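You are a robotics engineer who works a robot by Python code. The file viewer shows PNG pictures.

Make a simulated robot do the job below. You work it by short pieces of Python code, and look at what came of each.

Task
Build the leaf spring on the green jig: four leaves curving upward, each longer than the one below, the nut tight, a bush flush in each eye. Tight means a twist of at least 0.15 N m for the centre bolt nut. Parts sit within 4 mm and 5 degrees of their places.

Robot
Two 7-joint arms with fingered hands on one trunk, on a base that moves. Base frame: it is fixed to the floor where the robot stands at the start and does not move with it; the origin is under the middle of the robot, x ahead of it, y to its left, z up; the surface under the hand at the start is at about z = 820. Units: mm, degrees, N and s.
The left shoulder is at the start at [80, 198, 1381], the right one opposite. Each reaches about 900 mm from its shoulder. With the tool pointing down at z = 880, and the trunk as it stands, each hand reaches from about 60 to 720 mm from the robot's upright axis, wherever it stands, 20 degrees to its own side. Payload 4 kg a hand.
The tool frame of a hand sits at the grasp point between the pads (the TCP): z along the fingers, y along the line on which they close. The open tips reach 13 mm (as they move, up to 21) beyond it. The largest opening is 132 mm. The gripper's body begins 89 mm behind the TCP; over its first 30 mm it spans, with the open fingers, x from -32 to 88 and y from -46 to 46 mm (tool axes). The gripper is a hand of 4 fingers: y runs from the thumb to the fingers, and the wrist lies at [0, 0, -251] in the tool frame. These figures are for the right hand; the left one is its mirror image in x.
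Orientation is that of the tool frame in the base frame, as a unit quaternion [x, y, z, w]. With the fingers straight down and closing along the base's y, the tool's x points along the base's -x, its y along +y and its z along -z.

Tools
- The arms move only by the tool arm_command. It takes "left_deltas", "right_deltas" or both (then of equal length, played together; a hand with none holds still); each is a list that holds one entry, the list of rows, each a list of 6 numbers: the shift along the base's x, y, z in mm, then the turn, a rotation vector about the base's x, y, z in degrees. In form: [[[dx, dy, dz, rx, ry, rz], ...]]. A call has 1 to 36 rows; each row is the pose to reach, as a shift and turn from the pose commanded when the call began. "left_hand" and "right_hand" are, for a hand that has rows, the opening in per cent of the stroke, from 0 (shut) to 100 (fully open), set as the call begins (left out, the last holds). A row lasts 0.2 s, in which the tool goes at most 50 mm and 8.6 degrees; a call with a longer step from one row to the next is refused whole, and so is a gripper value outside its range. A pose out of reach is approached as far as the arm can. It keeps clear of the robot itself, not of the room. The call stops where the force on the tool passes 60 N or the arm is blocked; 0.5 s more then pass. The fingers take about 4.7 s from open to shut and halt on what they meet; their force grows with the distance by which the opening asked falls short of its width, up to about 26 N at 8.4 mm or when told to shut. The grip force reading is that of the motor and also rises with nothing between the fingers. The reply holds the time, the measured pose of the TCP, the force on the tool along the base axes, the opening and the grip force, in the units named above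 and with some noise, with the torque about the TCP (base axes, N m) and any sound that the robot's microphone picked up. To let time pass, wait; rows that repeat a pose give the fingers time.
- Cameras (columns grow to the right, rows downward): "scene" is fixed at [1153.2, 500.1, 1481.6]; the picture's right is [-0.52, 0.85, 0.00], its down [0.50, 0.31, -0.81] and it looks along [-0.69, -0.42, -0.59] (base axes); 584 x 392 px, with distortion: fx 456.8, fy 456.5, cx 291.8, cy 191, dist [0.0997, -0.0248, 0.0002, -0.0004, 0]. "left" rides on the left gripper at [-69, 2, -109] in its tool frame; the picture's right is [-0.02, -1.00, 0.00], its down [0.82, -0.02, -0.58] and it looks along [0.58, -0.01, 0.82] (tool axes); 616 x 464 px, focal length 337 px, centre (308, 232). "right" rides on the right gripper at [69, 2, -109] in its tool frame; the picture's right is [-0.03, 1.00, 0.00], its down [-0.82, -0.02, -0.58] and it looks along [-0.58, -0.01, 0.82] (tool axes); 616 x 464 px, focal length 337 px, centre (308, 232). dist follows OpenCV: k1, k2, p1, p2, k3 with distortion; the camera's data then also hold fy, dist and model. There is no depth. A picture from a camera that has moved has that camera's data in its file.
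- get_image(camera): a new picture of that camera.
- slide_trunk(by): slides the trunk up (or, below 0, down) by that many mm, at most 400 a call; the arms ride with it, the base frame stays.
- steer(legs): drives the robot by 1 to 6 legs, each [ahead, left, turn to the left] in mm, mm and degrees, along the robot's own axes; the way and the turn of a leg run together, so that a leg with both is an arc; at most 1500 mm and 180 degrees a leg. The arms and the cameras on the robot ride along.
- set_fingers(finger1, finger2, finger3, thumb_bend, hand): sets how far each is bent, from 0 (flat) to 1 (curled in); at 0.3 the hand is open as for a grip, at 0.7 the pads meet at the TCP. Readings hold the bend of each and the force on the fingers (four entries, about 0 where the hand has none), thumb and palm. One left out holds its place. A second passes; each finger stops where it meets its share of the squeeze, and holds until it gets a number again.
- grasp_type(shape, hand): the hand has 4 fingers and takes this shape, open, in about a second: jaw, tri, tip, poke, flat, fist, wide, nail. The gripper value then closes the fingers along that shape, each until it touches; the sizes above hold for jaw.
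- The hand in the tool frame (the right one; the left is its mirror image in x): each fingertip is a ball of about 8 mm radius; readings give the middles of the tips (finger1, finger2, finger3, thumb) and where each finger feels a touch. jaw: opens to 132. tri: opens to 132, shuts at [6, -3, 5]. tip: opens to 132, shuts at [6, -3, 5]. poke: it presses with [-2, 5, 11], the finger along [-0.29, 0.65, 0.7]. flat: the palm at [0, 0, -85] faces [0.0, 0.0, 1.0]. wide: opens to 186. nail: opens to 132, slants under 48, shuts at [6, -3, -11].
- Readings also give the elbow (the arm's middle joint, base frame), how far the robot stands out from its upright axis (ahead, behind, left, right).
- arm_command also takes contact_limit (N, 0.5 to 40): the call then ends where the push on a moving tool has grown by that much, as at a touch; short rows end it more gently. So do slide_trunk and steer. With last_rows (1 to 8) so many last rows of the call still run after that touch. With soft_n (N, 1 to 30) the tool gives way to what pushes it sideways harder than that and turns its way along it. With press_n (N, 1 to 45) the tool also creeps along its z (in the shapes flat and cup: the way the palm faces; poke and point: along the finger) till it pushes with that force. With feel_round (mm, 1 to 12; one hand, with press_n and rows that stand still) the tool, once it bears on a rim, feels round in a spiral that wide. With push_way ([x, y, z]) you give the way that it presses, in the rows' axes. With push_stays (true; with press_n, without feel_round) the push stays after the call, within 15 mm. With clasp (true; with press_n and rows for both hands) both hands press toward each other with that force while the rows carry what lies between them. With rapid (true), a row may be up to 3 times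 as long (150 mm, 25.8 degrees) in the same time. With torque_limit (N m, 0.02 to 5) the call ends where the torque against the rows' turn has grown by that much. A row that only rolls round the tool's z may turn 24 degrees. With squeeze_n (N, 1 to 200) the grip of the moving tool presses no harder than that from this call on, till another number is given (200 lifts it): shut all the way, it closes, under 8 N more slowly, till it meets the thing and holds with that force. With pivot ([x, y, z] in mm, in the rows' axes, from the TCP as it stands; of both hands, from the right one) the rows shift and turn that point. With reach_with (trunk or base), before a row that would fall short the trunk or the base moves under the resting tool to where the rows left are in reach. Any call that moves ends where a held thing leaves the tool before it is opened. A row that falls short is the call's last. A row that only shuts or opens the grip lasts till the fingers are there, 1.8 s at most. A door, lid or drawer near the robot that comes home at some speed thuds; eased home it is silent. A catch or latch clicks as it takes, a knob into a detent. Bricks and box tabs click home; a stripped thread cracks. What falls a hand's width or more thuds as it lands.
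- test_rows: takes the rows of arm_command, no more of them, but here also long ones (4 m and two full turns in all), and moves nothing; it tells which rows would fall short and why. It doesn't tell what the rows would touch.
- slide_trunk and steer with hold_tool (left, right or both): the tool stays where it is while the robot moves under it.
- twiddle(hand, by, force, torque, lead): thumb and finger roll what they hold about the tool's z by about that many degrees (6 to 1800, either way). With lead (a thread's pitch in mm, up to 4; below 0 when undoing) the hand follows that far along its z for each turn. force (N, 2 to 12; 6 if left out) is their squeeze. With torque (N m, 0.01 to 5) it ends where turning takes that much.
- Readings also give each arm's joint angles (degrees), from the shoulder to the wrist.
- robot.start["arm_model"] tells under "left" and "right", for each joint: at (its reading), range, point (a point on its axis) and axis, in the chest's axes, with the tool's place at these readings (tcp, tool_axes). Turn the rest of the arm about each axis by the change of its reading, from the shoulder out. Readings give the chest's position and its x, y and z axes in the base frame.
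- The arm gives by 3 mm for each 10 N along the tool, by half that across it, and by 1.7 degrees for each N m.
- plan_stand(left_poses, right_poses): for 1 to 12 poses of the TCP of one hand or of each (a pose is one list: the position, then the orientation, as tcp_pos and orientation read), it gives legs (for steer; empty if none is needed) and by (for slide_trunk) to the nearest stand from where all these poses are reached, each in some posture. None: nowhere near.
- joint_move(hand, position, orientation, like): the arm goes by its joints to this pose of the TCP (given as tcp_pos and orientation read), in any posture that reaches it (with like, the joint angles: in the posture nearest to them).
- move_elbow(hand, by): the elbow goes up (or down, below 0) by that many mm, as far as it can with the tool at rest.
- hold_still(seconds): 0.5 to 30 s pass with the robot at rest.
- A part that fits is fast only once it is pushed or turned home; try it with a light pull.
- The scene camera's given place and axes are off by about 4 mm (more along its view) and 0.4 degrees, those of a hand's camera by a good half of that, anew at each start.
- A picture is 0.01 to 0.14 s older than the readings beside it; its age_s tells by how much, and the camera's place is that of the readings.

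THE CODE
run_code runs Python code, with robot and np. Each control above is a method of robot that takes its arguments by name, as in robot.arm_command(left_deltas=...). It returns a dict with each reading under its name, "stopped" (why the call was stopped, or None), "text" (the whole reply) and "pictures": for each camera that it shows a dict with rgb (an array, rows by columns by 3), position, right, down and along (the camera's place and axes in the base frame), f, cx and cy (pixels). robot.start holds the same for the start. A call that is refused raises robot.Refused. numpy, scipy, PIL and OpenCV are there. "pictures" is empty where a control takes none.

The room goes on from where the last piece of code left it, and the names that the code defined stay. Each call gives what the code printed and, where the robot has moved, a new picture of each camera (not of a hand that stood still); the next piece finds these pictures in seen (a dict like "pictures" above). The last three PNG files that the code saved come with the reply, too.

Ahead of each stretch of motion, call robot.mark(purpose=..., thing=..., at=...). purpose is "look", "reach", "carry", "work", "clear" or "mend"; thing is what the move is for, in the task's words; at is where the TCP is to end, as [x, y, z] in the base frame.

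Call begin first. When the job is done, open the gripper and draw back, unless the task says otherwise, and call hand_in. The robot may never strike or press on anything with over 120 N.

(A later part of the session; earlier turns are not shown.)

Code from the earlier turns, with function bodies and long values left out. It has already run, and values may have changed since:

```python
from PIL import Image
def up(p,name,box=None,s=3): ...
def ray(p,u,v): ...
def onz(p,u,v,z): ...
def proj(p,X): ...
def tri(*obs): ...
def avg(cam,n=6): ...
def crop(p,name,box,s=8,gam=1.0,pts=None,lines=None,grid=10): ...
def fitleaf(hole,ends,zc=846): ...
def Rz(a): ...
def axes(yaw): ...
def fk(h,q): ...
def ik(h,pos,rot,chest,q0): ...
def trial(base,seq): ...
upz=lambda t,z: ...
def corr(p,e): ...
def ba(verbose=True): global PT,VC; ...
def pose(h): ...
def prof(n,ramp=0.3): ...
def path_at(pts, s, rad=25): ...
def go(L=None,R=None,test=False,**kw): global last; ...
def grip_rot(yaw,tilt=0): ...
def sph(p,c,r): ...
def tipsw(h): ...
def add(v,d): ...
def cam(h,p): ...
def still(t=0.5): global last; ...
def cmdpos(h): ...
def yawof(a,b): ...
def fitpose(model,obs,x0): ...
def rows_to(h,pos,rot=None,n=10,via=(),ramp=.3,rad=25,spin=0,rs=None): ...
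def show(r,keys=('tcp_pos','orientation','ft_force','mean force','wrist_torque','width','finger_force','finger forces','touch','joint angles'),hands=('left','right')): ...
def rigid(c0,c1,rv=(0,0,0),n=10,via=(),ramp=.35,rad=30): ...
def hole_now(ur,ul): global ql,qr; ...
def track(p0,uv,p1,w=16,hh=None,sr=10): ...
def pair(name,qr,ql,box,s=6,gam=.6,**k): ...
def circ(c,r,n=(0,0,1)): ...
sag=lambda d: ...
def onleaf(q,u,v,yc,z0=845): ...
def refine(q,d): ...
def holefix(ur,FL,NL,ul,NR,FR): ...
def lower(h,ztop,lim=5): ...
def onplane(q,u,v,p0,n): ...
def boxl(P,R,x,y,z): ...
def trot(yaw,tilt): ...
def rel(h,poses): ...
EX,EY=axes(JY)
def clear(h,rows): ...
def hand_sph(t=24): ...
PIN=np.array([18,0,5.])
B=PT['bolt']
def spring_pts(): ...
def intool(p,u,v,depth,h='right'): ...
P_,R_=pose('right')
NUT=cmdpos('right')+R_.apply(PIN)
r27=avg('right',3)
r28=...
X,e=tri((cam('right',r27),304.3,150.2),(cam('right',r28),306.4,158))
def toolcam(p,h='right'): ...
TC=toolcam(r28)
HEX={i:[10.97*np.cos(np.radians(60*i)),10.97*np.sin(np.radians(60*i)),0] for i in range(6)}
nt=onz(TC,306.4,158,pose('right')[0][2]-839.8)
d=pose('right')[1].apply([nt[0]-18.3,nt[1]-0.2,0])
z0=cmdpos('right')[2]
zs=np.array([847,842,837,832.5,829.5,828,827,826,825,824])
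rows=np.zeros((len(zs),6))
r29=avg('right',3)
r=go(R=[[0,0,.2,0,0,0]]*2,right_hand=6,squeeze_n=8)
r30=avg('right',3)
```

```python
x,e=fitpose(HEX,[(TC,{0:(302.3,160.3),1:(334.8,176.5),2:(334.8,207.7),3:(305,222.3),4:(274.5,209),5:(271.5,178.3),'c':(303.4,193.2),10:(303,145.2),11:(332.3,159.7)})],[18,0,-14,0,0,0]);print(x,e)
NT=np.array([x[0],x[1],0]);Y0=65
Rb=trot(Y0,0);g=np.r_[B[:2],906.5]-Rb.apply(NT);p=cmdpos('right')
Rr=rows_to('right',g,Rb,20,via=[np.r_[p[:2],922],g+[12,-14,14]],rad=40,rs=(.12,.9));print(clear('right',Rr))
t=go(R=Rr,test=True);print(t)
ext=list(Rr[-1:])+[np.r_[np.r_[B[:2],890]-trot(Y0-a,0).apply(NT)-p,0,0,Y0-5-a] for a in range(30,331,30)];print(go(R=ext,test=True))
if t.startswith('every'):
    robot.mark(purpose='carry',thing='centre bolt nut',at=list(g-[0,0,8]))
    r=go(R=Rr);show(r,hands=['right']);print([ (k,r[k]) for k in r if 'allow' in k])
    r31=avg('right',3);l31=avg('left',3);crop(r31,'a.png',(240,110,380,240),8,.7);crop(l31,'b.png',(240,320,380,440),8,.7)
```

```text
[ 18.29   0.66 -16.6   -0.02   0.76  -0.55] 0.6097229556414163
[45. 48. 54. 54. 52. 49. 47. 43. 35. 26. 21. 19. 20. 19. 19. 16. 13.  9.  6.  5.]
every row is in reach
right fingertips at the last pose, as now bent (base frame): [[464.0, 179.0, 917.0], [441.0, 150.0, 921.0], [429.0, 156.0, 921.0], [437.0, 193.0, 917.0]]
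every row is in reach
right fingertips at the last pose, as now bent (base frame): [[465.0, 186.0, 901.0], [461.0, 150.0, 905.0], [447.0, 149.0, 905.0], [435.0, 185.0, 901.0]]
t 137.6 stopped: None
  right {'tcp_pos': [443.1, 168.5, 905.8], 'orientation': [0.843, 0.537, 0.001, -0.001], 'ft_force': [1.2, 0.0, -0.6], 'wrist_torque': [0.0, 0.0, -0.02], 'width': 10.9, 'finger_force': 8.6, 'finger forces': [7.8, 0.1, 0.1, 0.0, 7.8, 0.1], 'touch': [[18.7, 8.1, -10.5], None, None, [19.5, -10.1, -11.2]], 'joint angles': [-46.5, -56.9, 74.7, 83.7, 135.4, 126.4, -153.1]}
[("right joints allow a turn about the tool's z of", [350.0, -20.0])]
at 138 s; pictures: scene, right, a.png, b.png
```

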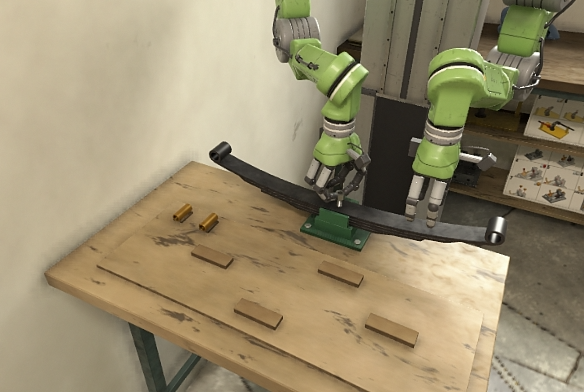

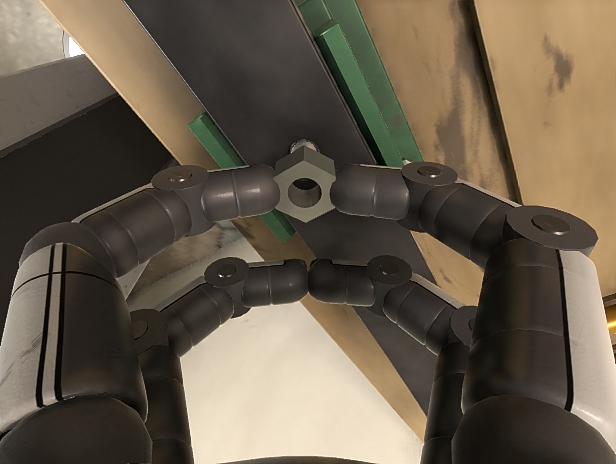

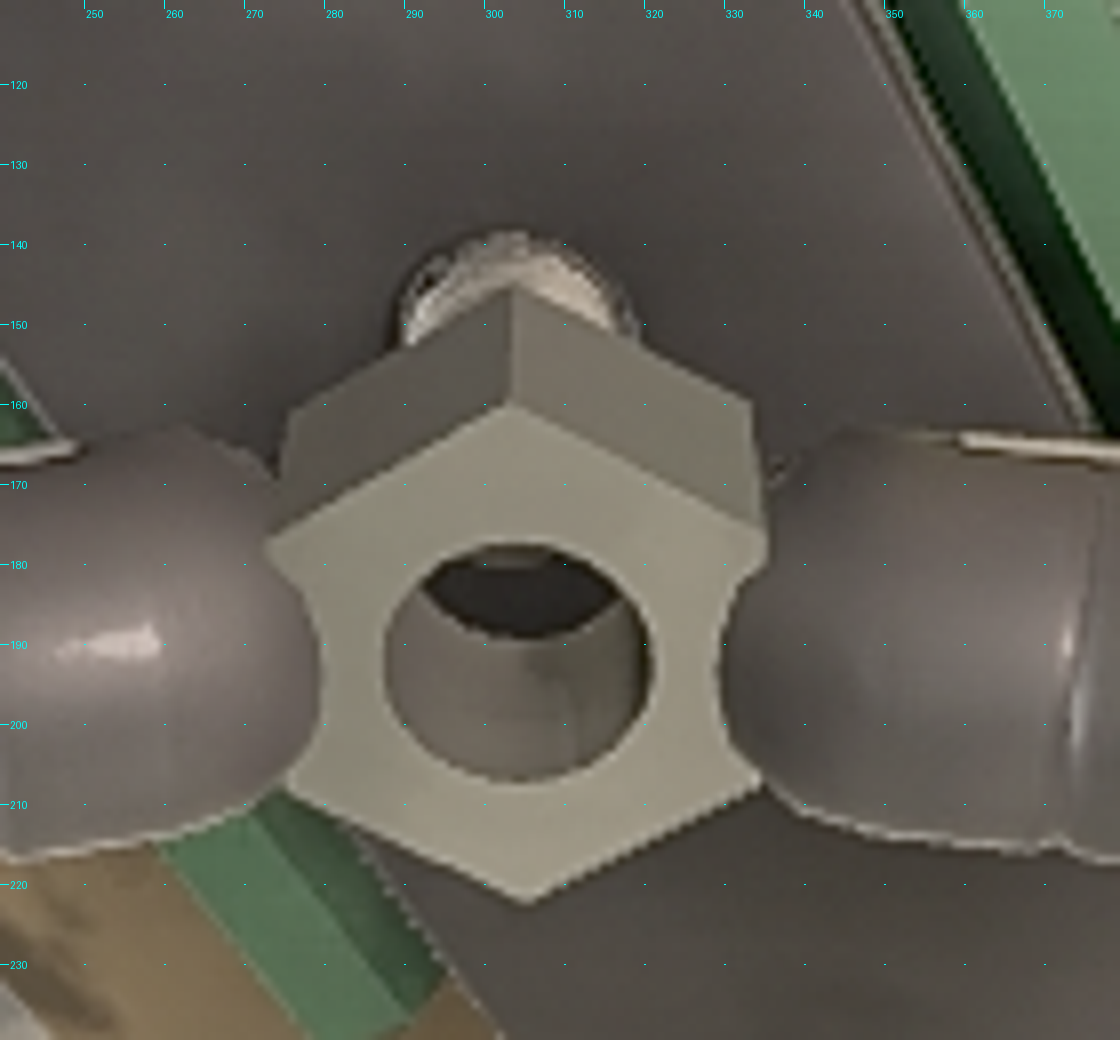

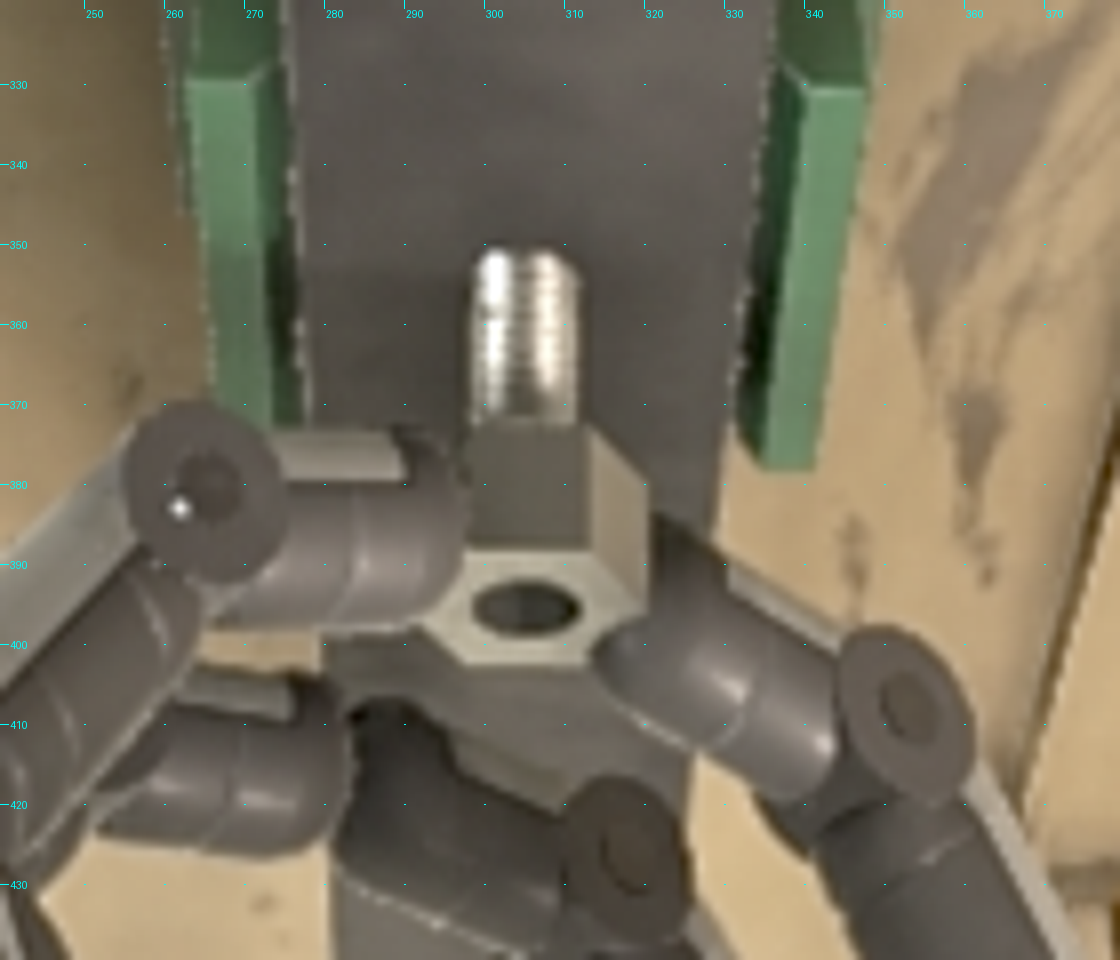

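```python
qL=refine(cam('left',l31),{'wallNL':(262.5,329),'wallFL':(347.7,330),'wallFR':(341.3,378)})
qR=cam('right',r31)
print(proj(qR,[PT[k] for k in('wallNL','wallFL','wallNR','wallFR')]))
crop(qR,'a.png',(170,10,420,250),5,.7,pts=[PT[k] for k in('wallNL','wallFL','wallNR','wallFR')],lines=[circ(np.r_[B[:2],888],5),circ(B,3.8)])
print(tri((qR,304.2,192.6),(qL,305.3,395.5)),B)
print(onz(qR,303.7,139.5,888)-5*axes(65)[0],onz(qR,303.5,180,904.1)+3.8*axes(65)[0])
print(proj(qL,[B,np.r_[B[:2],888]+5*EY]))
```

```text
[[186.23 126.84]
 [336.11  23.51]
 [280.94 244.38]
 [409.55 181.06]]
(array([451.53, 186.56, 921.04]), [0.37, 0.37]) [450.7  185.71 904.09]
[451.49 186.98 888.  ] [451.27 186.77 904.1 ]
[[304.65 374.17]
 [304.88 351.87]]
at 138 s; pictures: a.png
```

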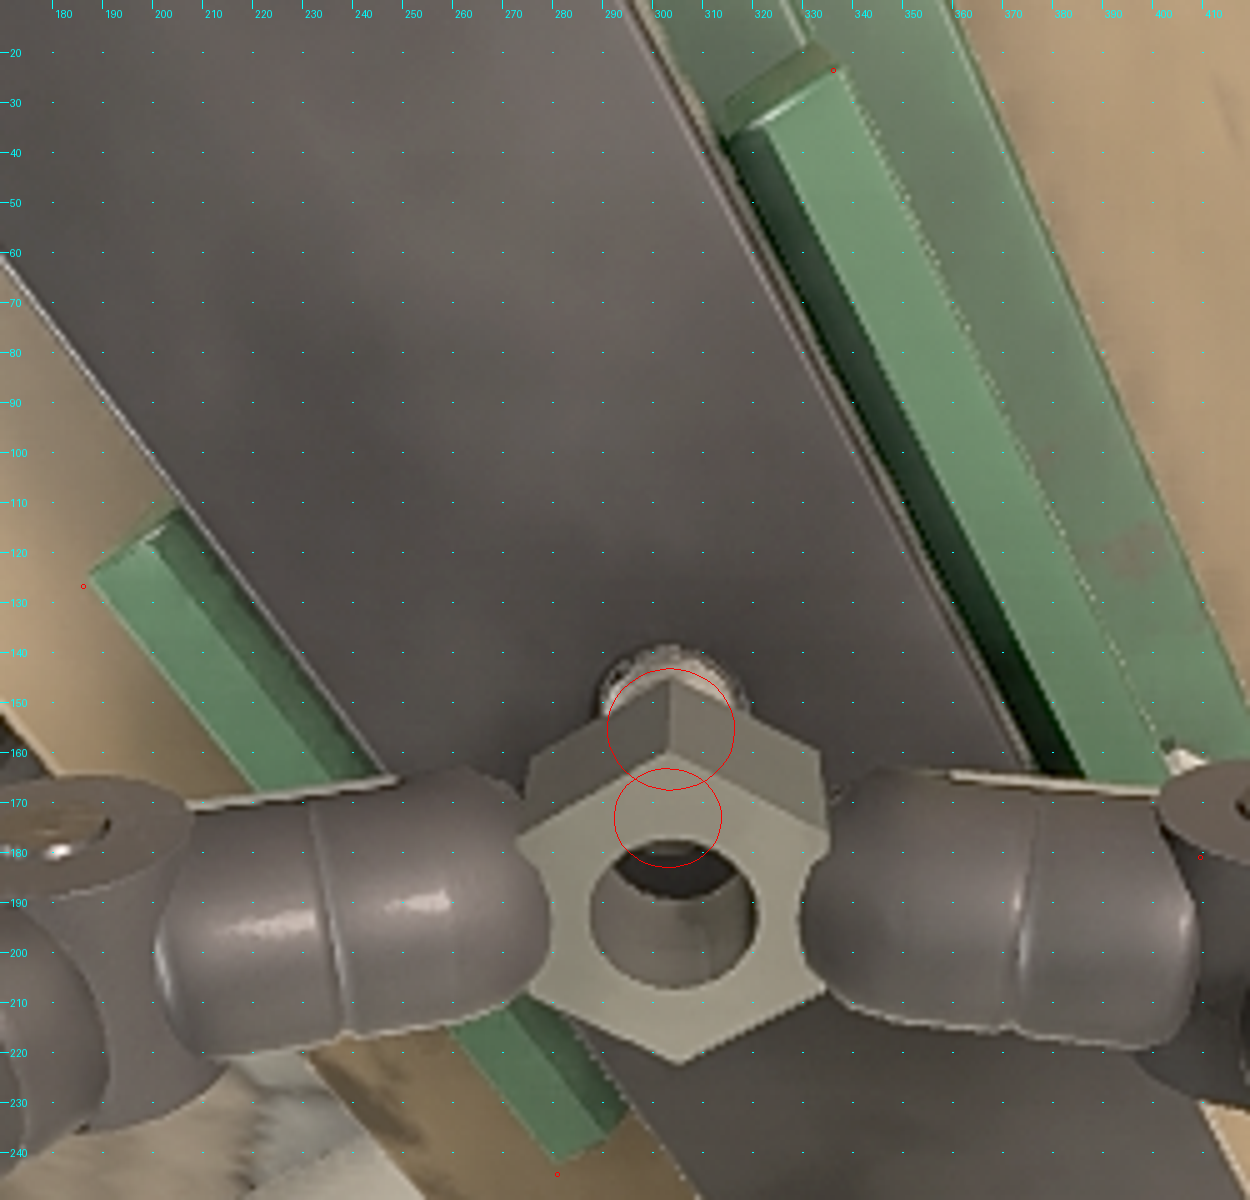

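```python
rows=np.outer([2,4,5.5,6.7,7.7,8.7,9.7,10.7,11.7],[0,0,-1,0,0,0]);rows[:,0]=-0.3
r=go(R=rows,contact_limit=2.2);show(r,hands=['right']);print(cmdpos('right'))
def look2(n=2):
    global rr_,ll_
    rr_=avg('right',n);ll_=avg('left',n)
    crop(rr_,'_1.jpg',(240,120,370,240),7,.7);crop(ll_,'_2.jpg',(240,320,370,440),7,.7)
    Image.fromarray(np.hstack([np.array(Image.open('_1.jpg')),np.array(Image.open('_2.jpg'))])).save('a.png')
look2()
```

```text
t 139.7 stopped: None
  right {'tcp_pos': [442.0, 170.1, 895.3], 'orientation': [0.844, 0.536, 0.003, -0.002], 'ft_force': [1.6, -0.1, -0.3], 'wrist_torque': [0.02, 0.0, -0.05], 'width': 10.9, 'finger_force': 8.0, 'finger forces': [8.5, 0.0, 0.0, 0.0, 7.6, 0.0], 'touch': [[18.5, 10.6, -10.5], None, None, [19.1, -9.5, -11.1]], 'joint angles': [-46.8, -55.9, 72.5, 83.5, 136.8, 124.1, -151.4]}
[442.13 169.08 894.75]
at 140 s; pictures: scene, right, a.png
```

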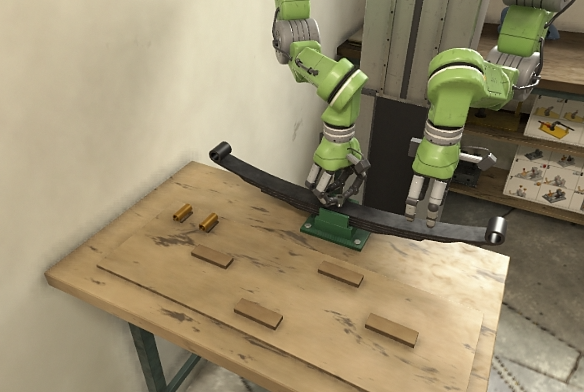

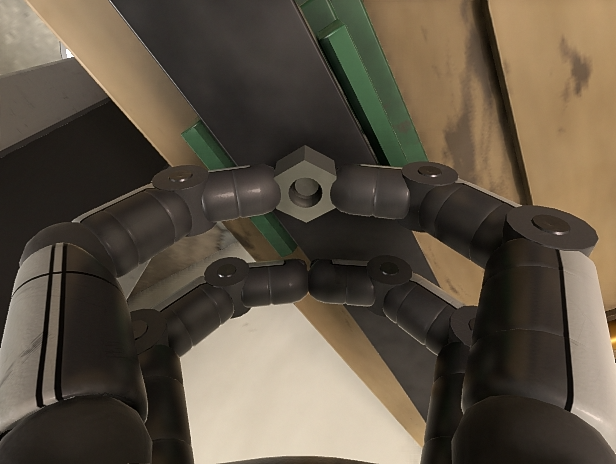

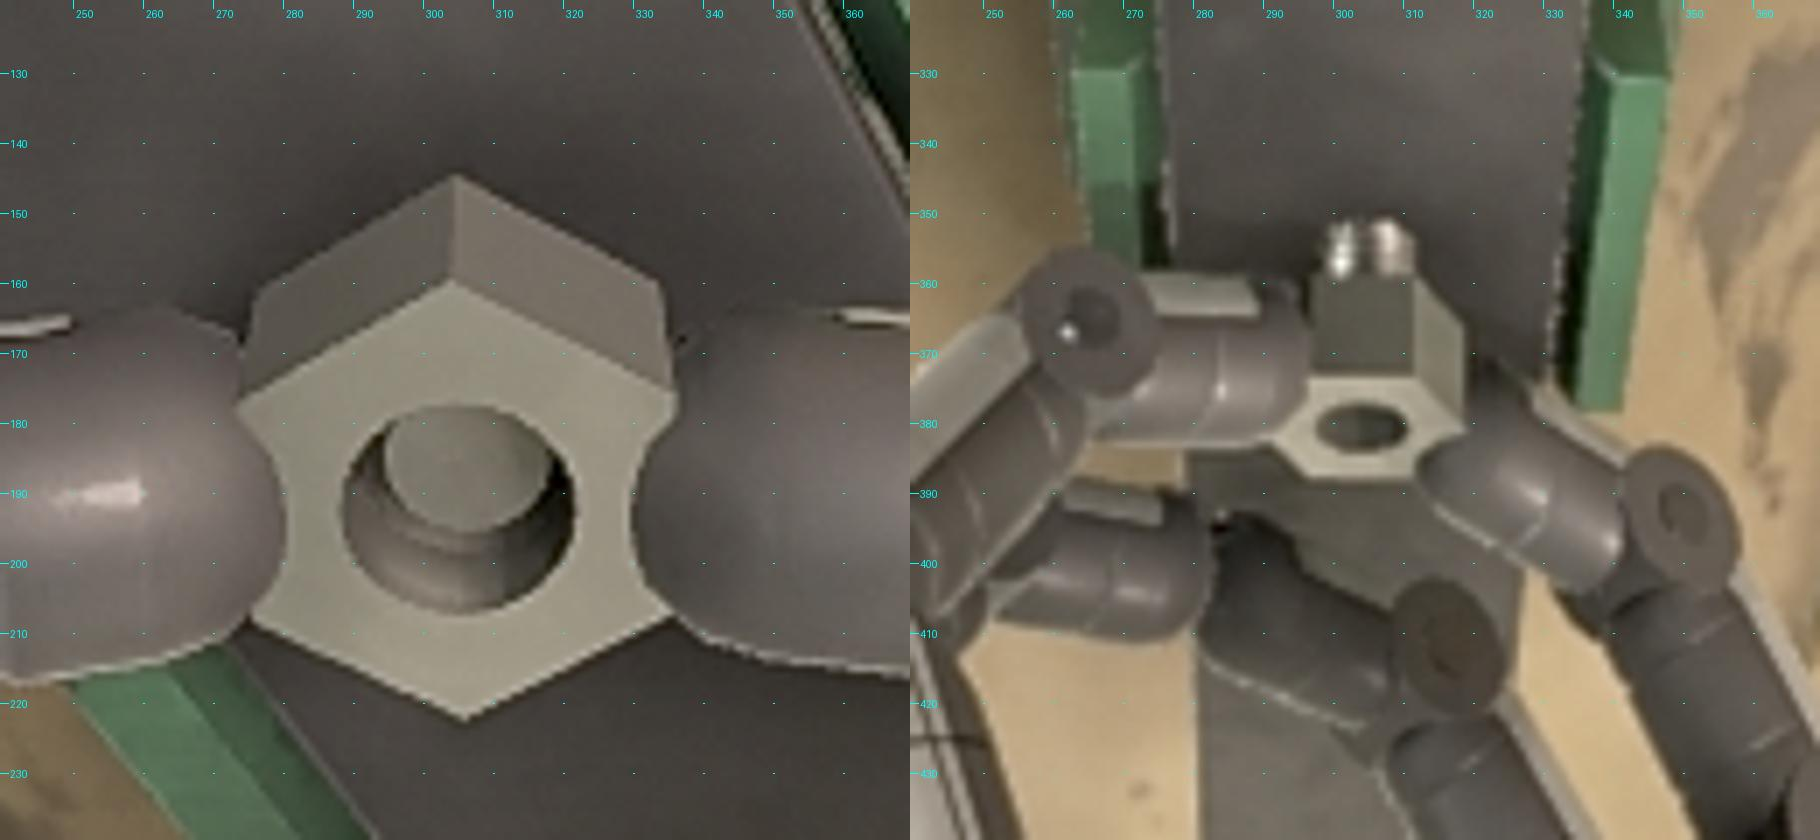

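```python
rows=np.outer(np.arange(1,10),[0,0,-1,0,0,0]).astype(float);rows[:,0]=0.5
r=go(R=rows,contact_limit=2.5);show(r,hands=['right']);print(cmdpos('right'))
look2()
```

```text
t 141.2 stopped: stopped in row 5 (right hand): the force on the tool changed by as much as was asked; the commanded pose now lies on the row's line, as far along as the tool got
  right {'tcp_pos': [444.2, 169.0, 894.4], 'orientation': [0.844, 0.537, 0.003, -0.003], 'ft_force': [0.8, -0.5, 1.3], 'wrist_torque': [0.04, -0.01, -0.04], 'width': 10.1, 'finger_force': 8.3, 'finger forces': [7.9, 0.0, 0.1, 0.0, 7.5, 0.0], 'touch': [[18.1, 11.1, -11.5], None, None, [19.1, -9.2, -10.4]], 'joint angles': [-46.6, -55.6, 72.2, 83.4, 137.1, 123.8, -151.4]}
   stopped in row 5 (right hand) the force on the tool changed by as much as was asked; the commanded pose now lies on the row's line, as far along as the tool got
[442.76 169.3  893.22]
at 141 s; pictures: scene, a.png
```

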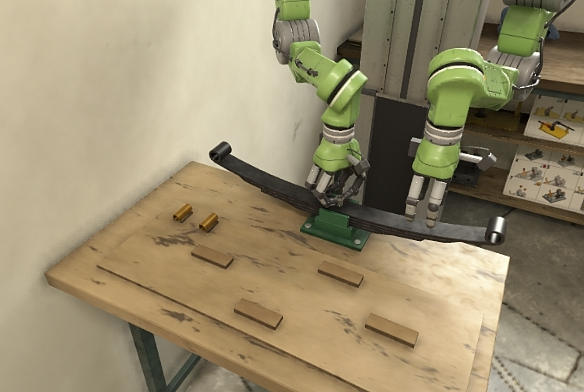

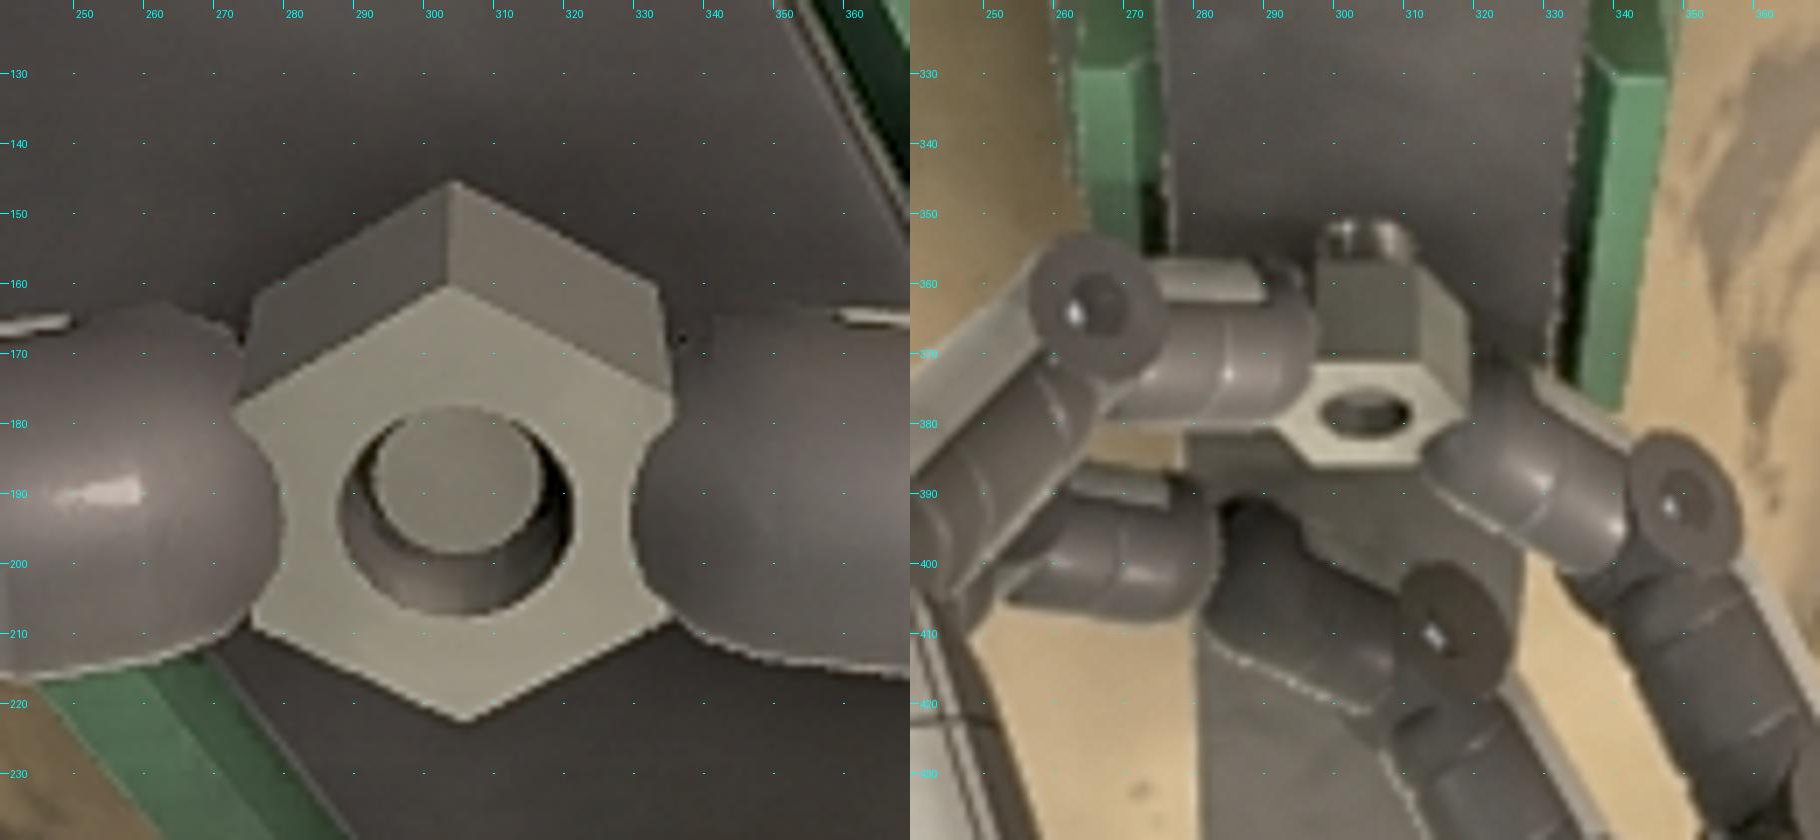

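```python
def nutz(v): return onplane(qL,304.5,v,B,EY)[2]
print('nut top',nutz(378.6))
def turn_rows(deg,n,dz=0,ramp=.15):
    s=prof(n,ramp);return np.c_[np.zeros((n,2)),dz*s,np.zeros((n,2)),deg*s]
piv=pose('right')[1].apply([18.3,0.4,0]);piv[2]=0;print(piv)
robot.mark(purpose='work',thing='centre bolt nut',at=[451,186,886])
try:
    r=go(R=turn_rows(-300,20),pivot=piv.round(2).tolist(),press_n=2,torque_limit=0.2)
except robot.Refused as e:
    print('refused',e);r=None
if r: show(r,hands=['right']);print(cmdpos('right'));look2()
```

```text
nut top 907.7124449238173
[ 8.12 16.41  0.  ]
refused row 2 steps farther than a row can; nothing moved
at 141 s; pictures: scene
```

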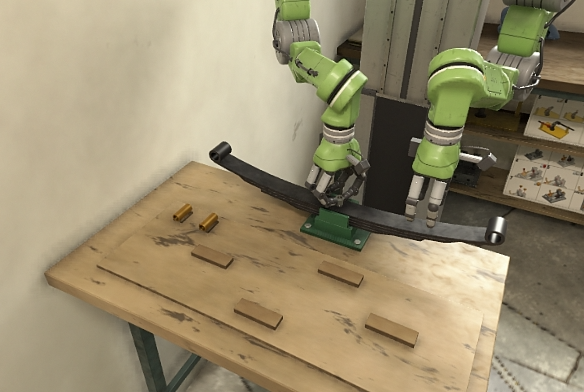

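```python
rows=np.zeros((36,6));rows[:,5]=-np.arange(1,37)*300/36
r=go(R=rows,pivot=piv.round(2).tolist(),press_n=2,torque_limit=0.2)
show(r,hands=['right']);print(cmdpos('right'));look2()
```

```text
t 148.8 stopped: None
  right {'tcp_pos': [461.4, 170.1, 891.8], 'orientation': [0.46, 0.888, 0.001, -0.002], 'ft_force': [0.3, 1.2, 1.1], 'wrist_torque': [0.02, 0.02, -0.02], 'width': 10.2, 'finger_force': 7.6, 'finger forces': [8.1, 0.0, 0.1, 0.1, 6.9, 0.0], 'touch': [[17.5, 9.0, -10.7], None, None, [18.8, -10.2, -11.3]], 'joint angles': [-43.9, -21.5, 21.2, 115.0, 116.1, 152.7, 124.7]}
[460.95 169.69 891.32]
at 149 s; pictures: scene, right, a.png
```

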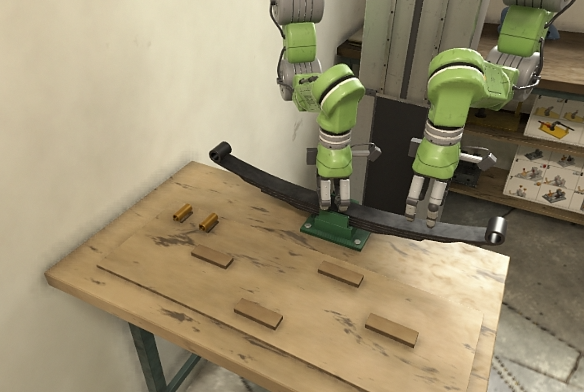

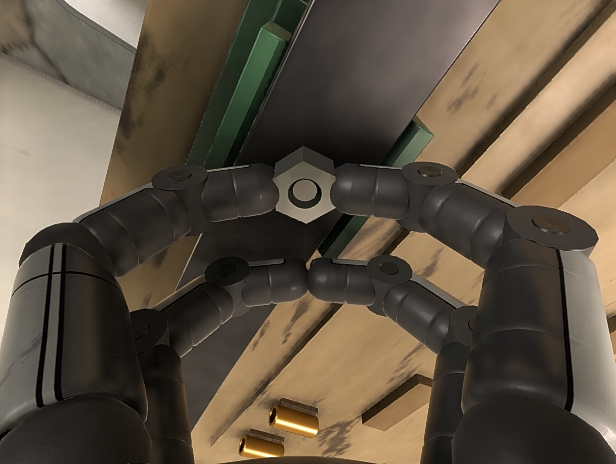

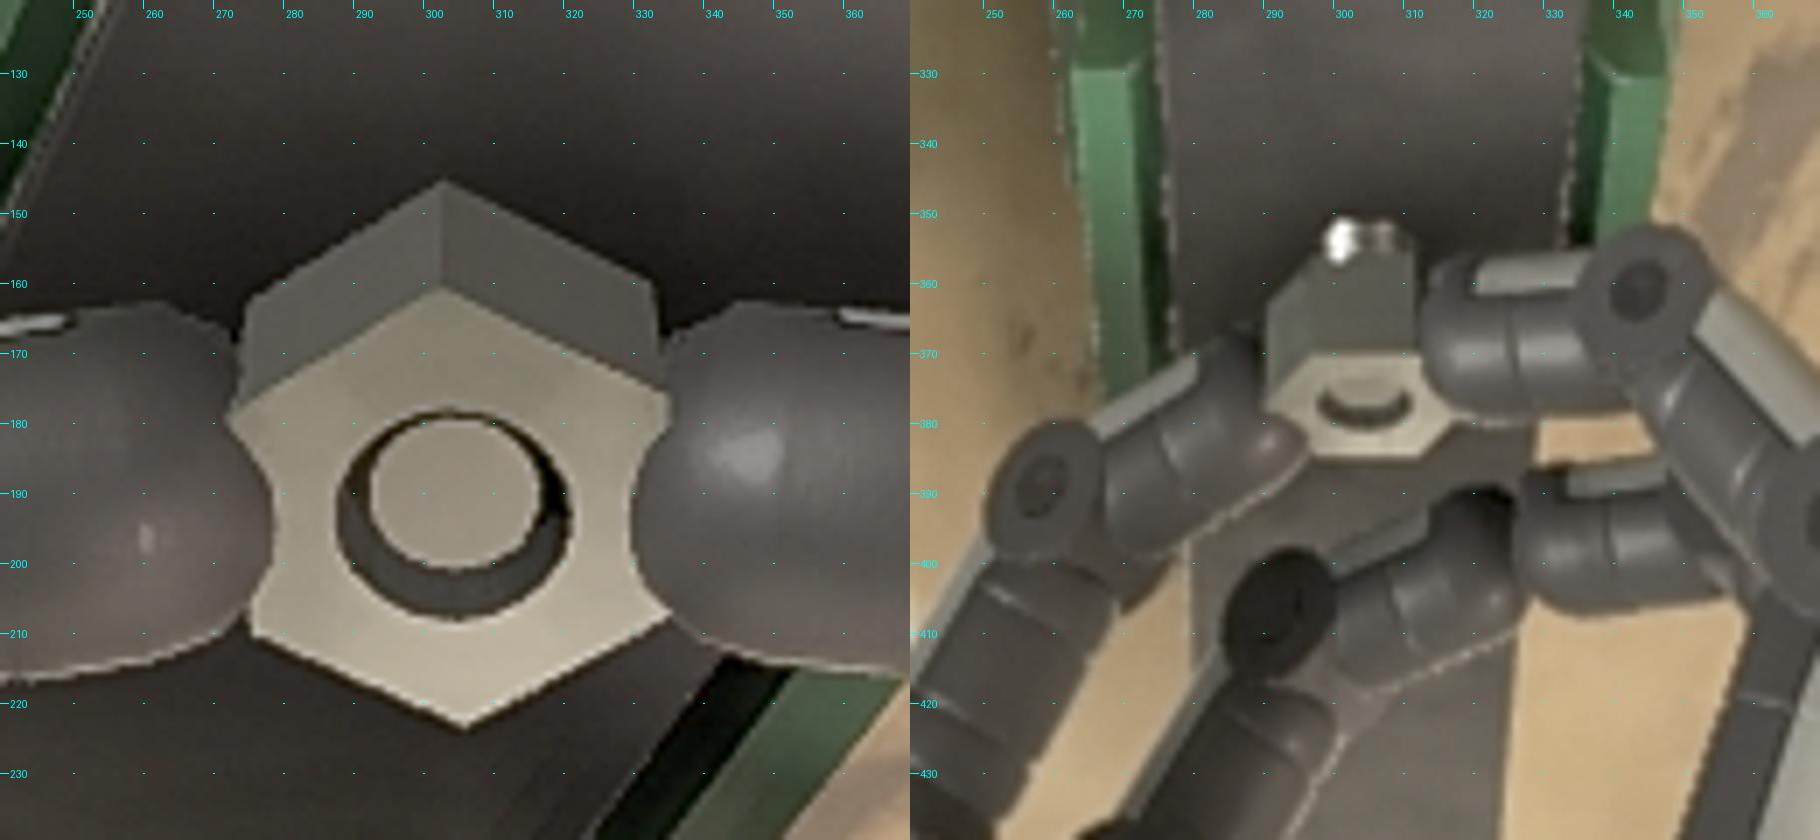

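```python
print('nut top',nutz(377.1))
AX=np.array([450.8,185.5]);NTX=np.array([18.3,0.4,0])
def arc(deg,n,z1,still=0,ramp=.2,yaw0=None,tail=0):
    # turn about the bolt's axis, ending with the pinch on it
    p=cmdpos('right');R=pose('right')[1];s=prof(n,ramp);off0=p[:2]+R.apply(NTX)[:2]-AX;rows=[[0]*6]*still
    for t in s:
        xy=AX+off0*(1-t)-(Rz(deg*t)*R).apply(NTX)[:2]
        rows.append(np.r_[xy-p[:2],(z1-p[2])*t,0,0,deg*t])
    return np.array(rows+[rows[-1]]*tail,float)
def yaw_now():
    x=pose('right')[1].apply([1,0,0]);return np.degrees(np.arctan2(x[1],x[0]))
K=('tcp_pos','ft_force','mean force','wrist_torque','width','finger forces','touch','joint angles')
zt=891.8
r=go(R=arc(300,17,zt,still=3,ramp=.2),right_hand=23,rapid=True);show(r,K,['right']);print(yaw_now(),cmdpos('right'));look2()
```

```text
nut top 906.4954635984866
t 154.3 stopped: None
  right {'tcp_pos': [442.6, 168.1, 891.5], 'ft_force': [1.1, 0.3, 0.1], 'wrist_torque': [0.01, 0.0, -0.02], 'width': 29.9, 'finger forces': [0.0, 0.1, 0.0, 0.0, 0.0, 0.0], 'joint angles': [-46.5, -53.0, 68.5, 85.6, 135.7, 126.2, -153.2]}
65.24986295099275 [443.15 169.25 891.4 ]
at 154 s; pictures: scene, right, a.png
```

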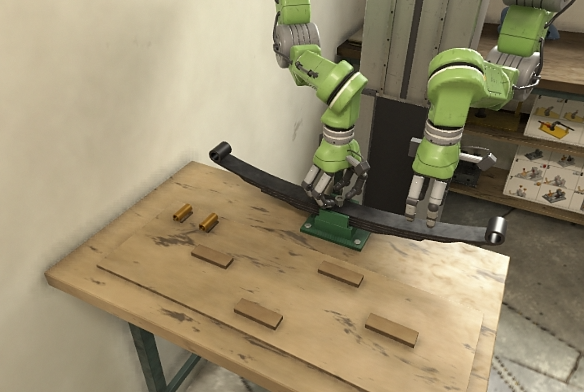

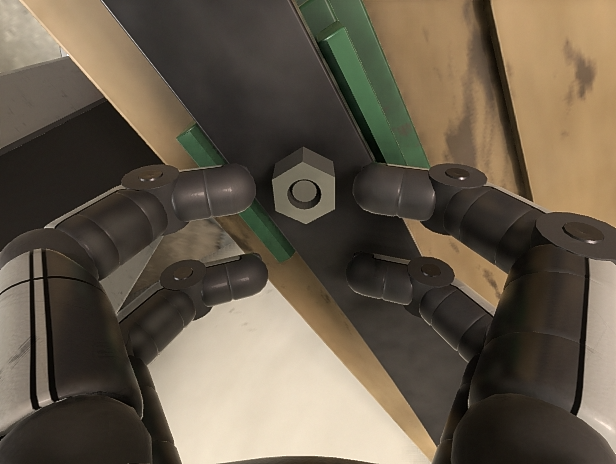

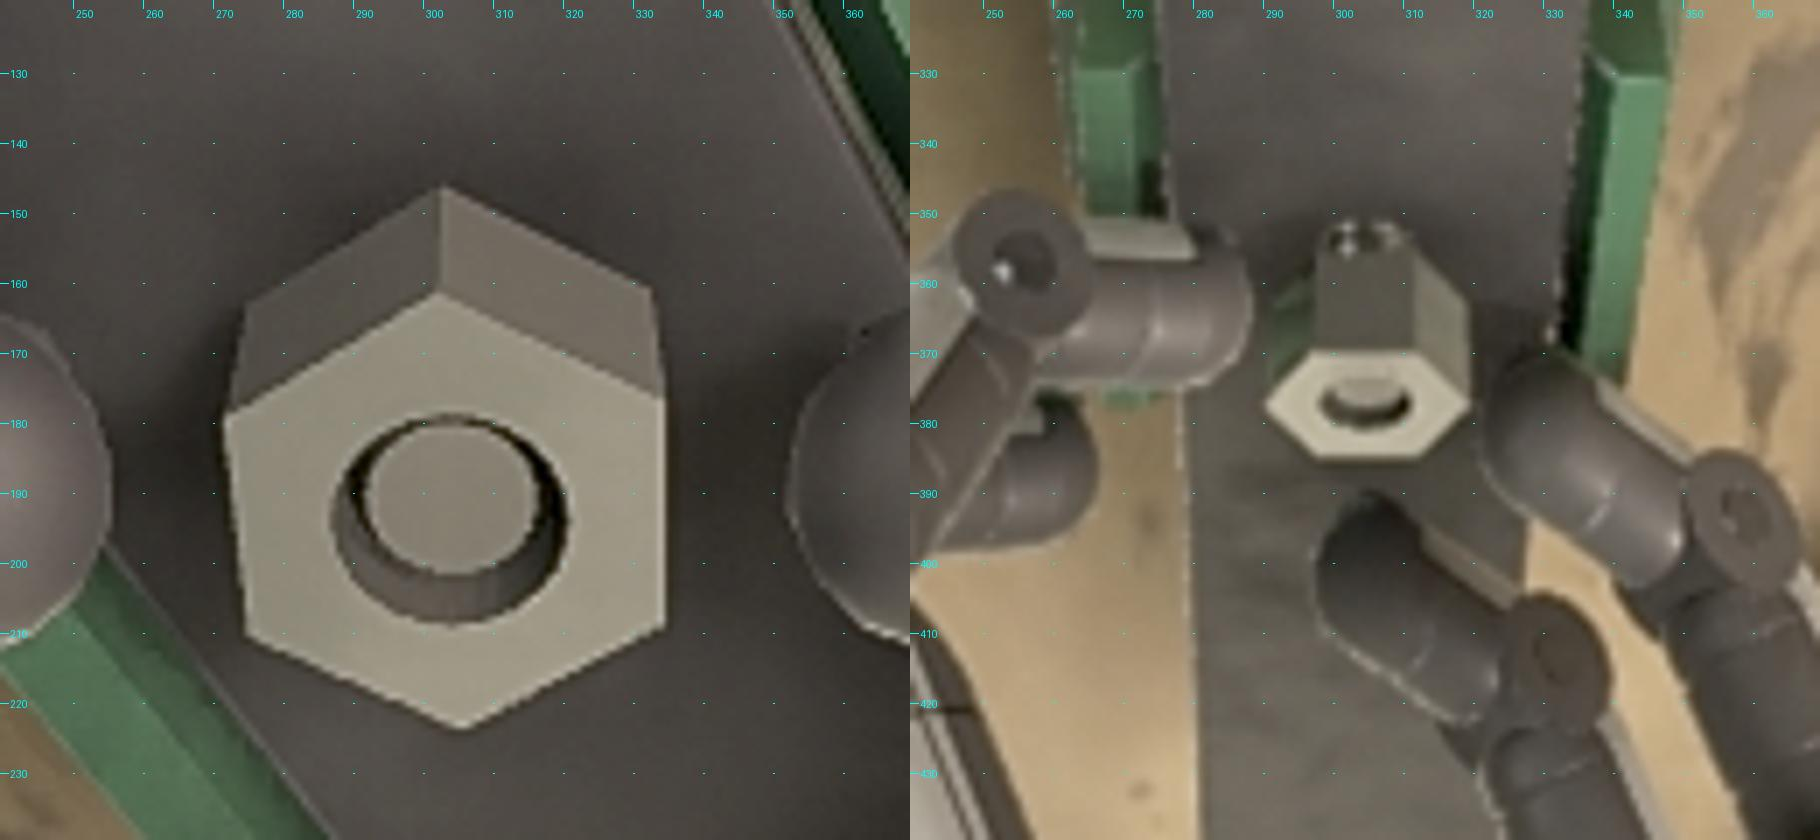

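```python
zt=891.5
def stroke(back=True,n=22):
    global zt
    zt-=1.25
    r=go(R=arc(-300,n,zt,still=3,ramp=.2),right_hand=7,squeeze_n=8,rapid=True,torque_limit=0.15);show(r,K,['right'])
    if r['stopped'] or np.abs(r['right_ft_force']).max()>6 or r['right_finger forces'][0]<3: return False
    if back:
        r=go(R=arc(300,17,zt,still=3,ramp=.2),right_hand=23,rapid=True);show(r,K,['right'])
        if r['stopped'] or max(r['right_finger forces'])>1: return False
    return True
for i in range(3):
    if not stroke(): break
print(yaw_now(),cmdpos('right'));look2()
```

```text
t 160.6 stopped: None
  right {'tcp_pos': [461.9, 172.0, 890.8], 'ft_force': [0.8, 0.4, 1.3], 'wrist_torque': [0.0, 0.0, -0.03], 'width': 11.0, 'finger forces': [5.2, 0.1, 0.0, 0.0, 3.9, 0.0], 'touch': [[18.1, 9.1, -11.3], None, None, [18.6, -10.0, -10.3]], 'joint angles': [-44.1, -19.6, 17.4, 117.3, 115.5, 153.4, 124.5]}
t 166.0 stopped: None
  right {'tcp_pos': [443.6, 168.3, 890.8], 'ft_force': [-0.2, -1.0, 0.1], 'wrist_torque': [0.02, 0.03, -0.02], 'width': 30.8, 'finger forces': [0.0, 0.0, 0.0, 0.0, 0.1, 0.0], 'joint angles': [-46.6, -52.5, 67.7, 85.2, 136.2, 124.9, -152.5]}
t 172.3 stopped: None
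  right {'tcp_pos': [460.5, 171.3, 890.1], 'ft_force': [0.6, 1.1, 1.1], 'wrist_torque': [0.0, 0.02, -0.03], 'width': 10.8, 'finger forces': [5.3, 0.0, 0.1, 0.1, 4.3, 0.1], 'touch': [[17.1, 9.1, -9.5], None, None, [19.0, -10.0, -11.2]], 'joint angles': [-44.1, -20.3, 18.7, 115.5, 117.5, 151.0, 126.5]}
t 177.8 stopped: None
  right {'tcp_pos': [442.2, 170.1, 889.6], 'ft_force': [-0.9, 0.9, 0.7], 'wrist_torque': [-0.03, -0.01, 0.01], 'width': 29.7, 'finger forces': [0.0, 0.0, 0.0, 0.0, 0.0, 0.1], 'joint angles': [-47.0, -50.6, 64.6, 87.4, 135.1, 126.5, -152.8]}
t 184.1 stopped: None
  right {'tcp_pos': [462.3, 171.3, 888.4], 'ft_force': [3.0, 1.1, 1.2], 'wrist_torque': [0.02, 0.05, -0.05], 'width': 11.0, 'finger forces': [7.0, 0.1, 0.1, 0.0, 4.0, 0.0], 'touch': [[16.4, 8.4, -9.0], None, None, [18.5, -10.1, -11.6]], 'joint angles': [-43.9, -19.1, 16.1, 117.0, 118.1, 150.6, 126.8]}
t 189.5 stopped: None
  right {'tcp_pos': [442.6, 168.8, 887.1], 'ft_force': [0.4, 0.1, 1.4], 'wrist_torque': [0.0, -0.01, -0.04], 'width': 30.3, 'finger forces': [0.0, 0.0, 0.0, 0.0, 0.0, 0.1], 'joint angles': [-47.0, -49.1, 61.9, 89.2, 134.6, 127.3, -153.3]}
65.09203918946272 [442.97 169.07 887.82]
at 190 s; pictures: scene, right, a.png
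```

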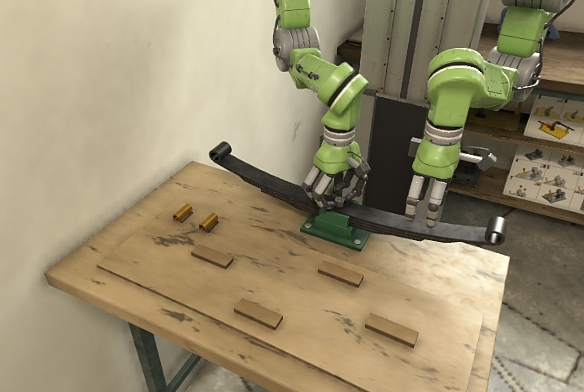

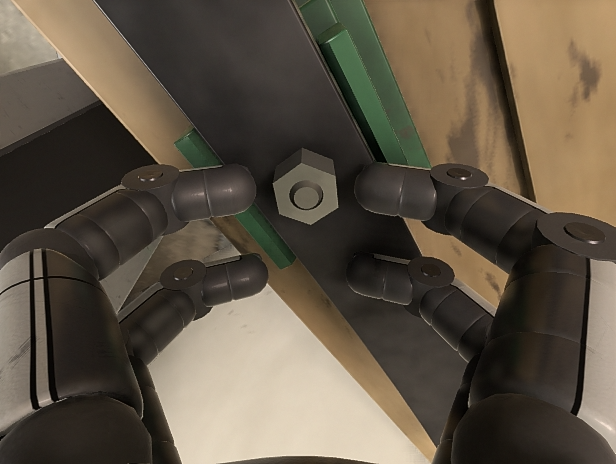

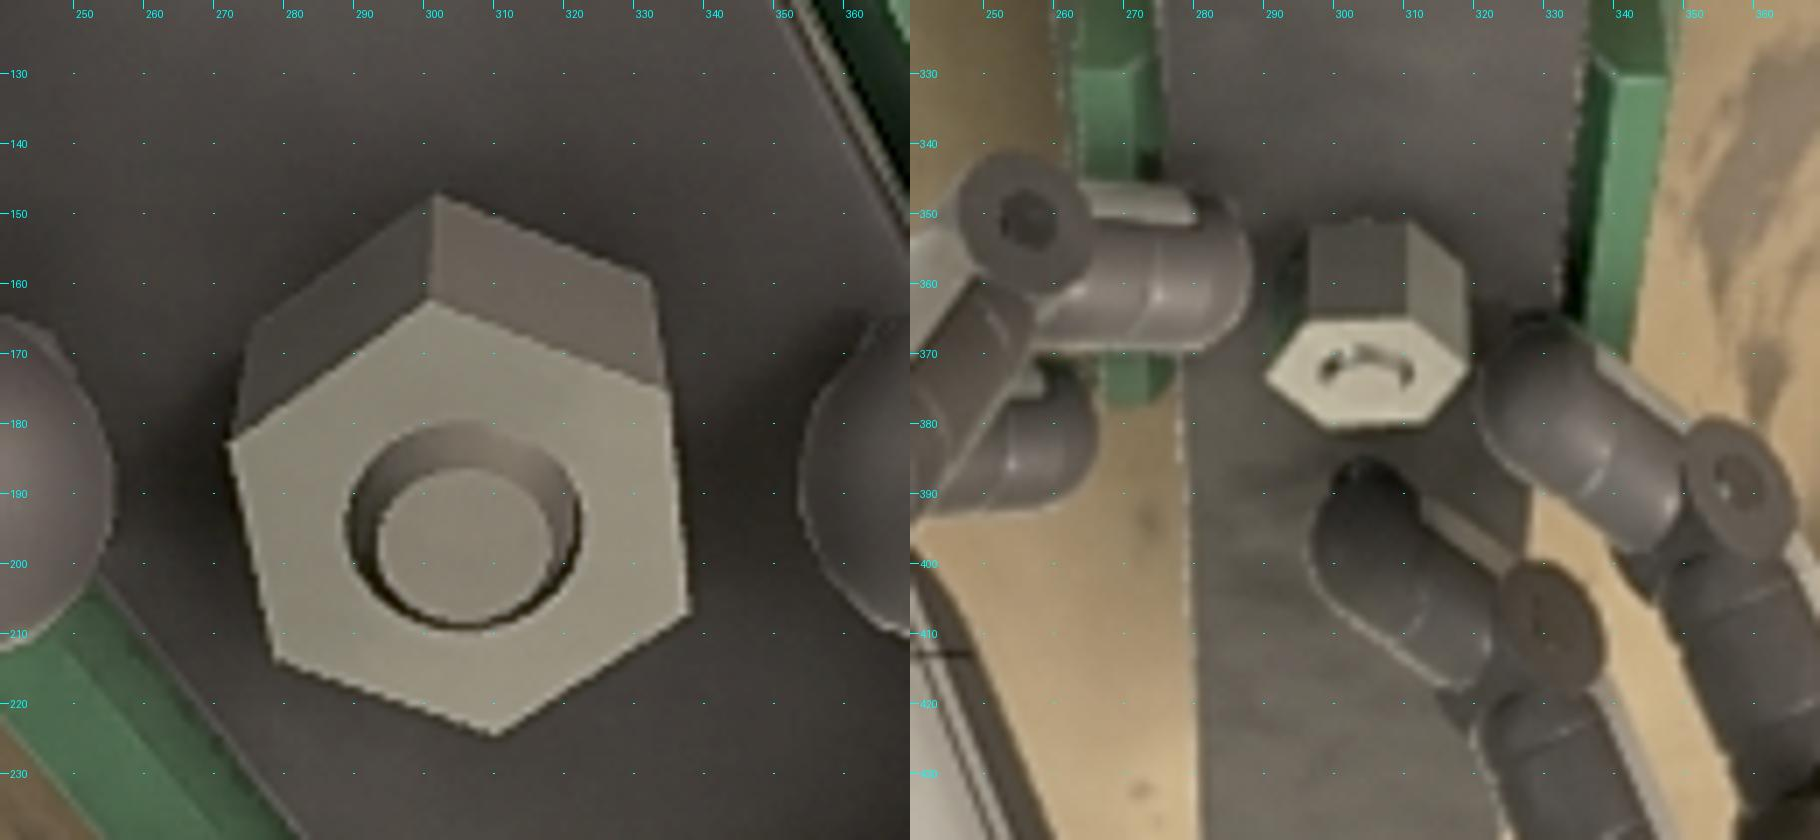

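```python
print('nut top',nutz(372.8),'bottom',onplane(qL,303.5,351.2,B+9.5*EY,EY)[2],'leaf',onplane(qL,304.5,350.4,B+5.6*EY,EY)[2])
zt=886.7
r=go(R=arc(-300,22,zt,still=3,ramp=.2),right_hand=4,squeeze_n=10,rapid=True,torque_limit=0.15);show(r,K,['right']);look2()
Image.open('a.png').save('b.png')
if r['stopped'] is None:
    r=go(R=arc(300,17,886.5,still=4,ramp=.2),right_hand=23,rapid=True);show(r,K,['right']);look2()
print(yaw_now(),cmdpos('right'))
```

```text
nut top 902.9536241840785 bottom 890.5707788181343 leaf 887.084120382235
t 195.3 stopped: None
  right {'tcp_pos': [460.1, 171.9, 885.7], 'ft_force': [0.9, 0.3, -0.8], 'wrist_torque': [0.02, 0.02, -0.04], 'width': 9.9, 'finger forces': [9.1, 0.0, 0.0, 0.0, 8.6, 0.0], 'touch': [[16.4, 10.7, -9.3], None, None, [19.6, -8.9, -11.2]], 'joint angles': [-43.8, -18.2, 14.1, 118.0, 118.1, 150.7, 126.5]}
t 201.1 stopped: None
  right {'tcp_pos': [443.0, 169.5, 886.4], 'ft_force': [0.6, 1.2, -0.4], 'wrist_torque': [-0.02, 0.03, -0.02], 'width': 30.8, 'finger forces': [0.1, 0.0, 0.0, 0.0, 0.0, 0.0], 'joint angles': [-46.7, -47.9, 60.3, 90.1, 134.2, 128.3, -154.1]}
64.93355039201649 [443.12 169.03 886.6 ]
at 201 s; pictures: scene, b.png, a.png
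```

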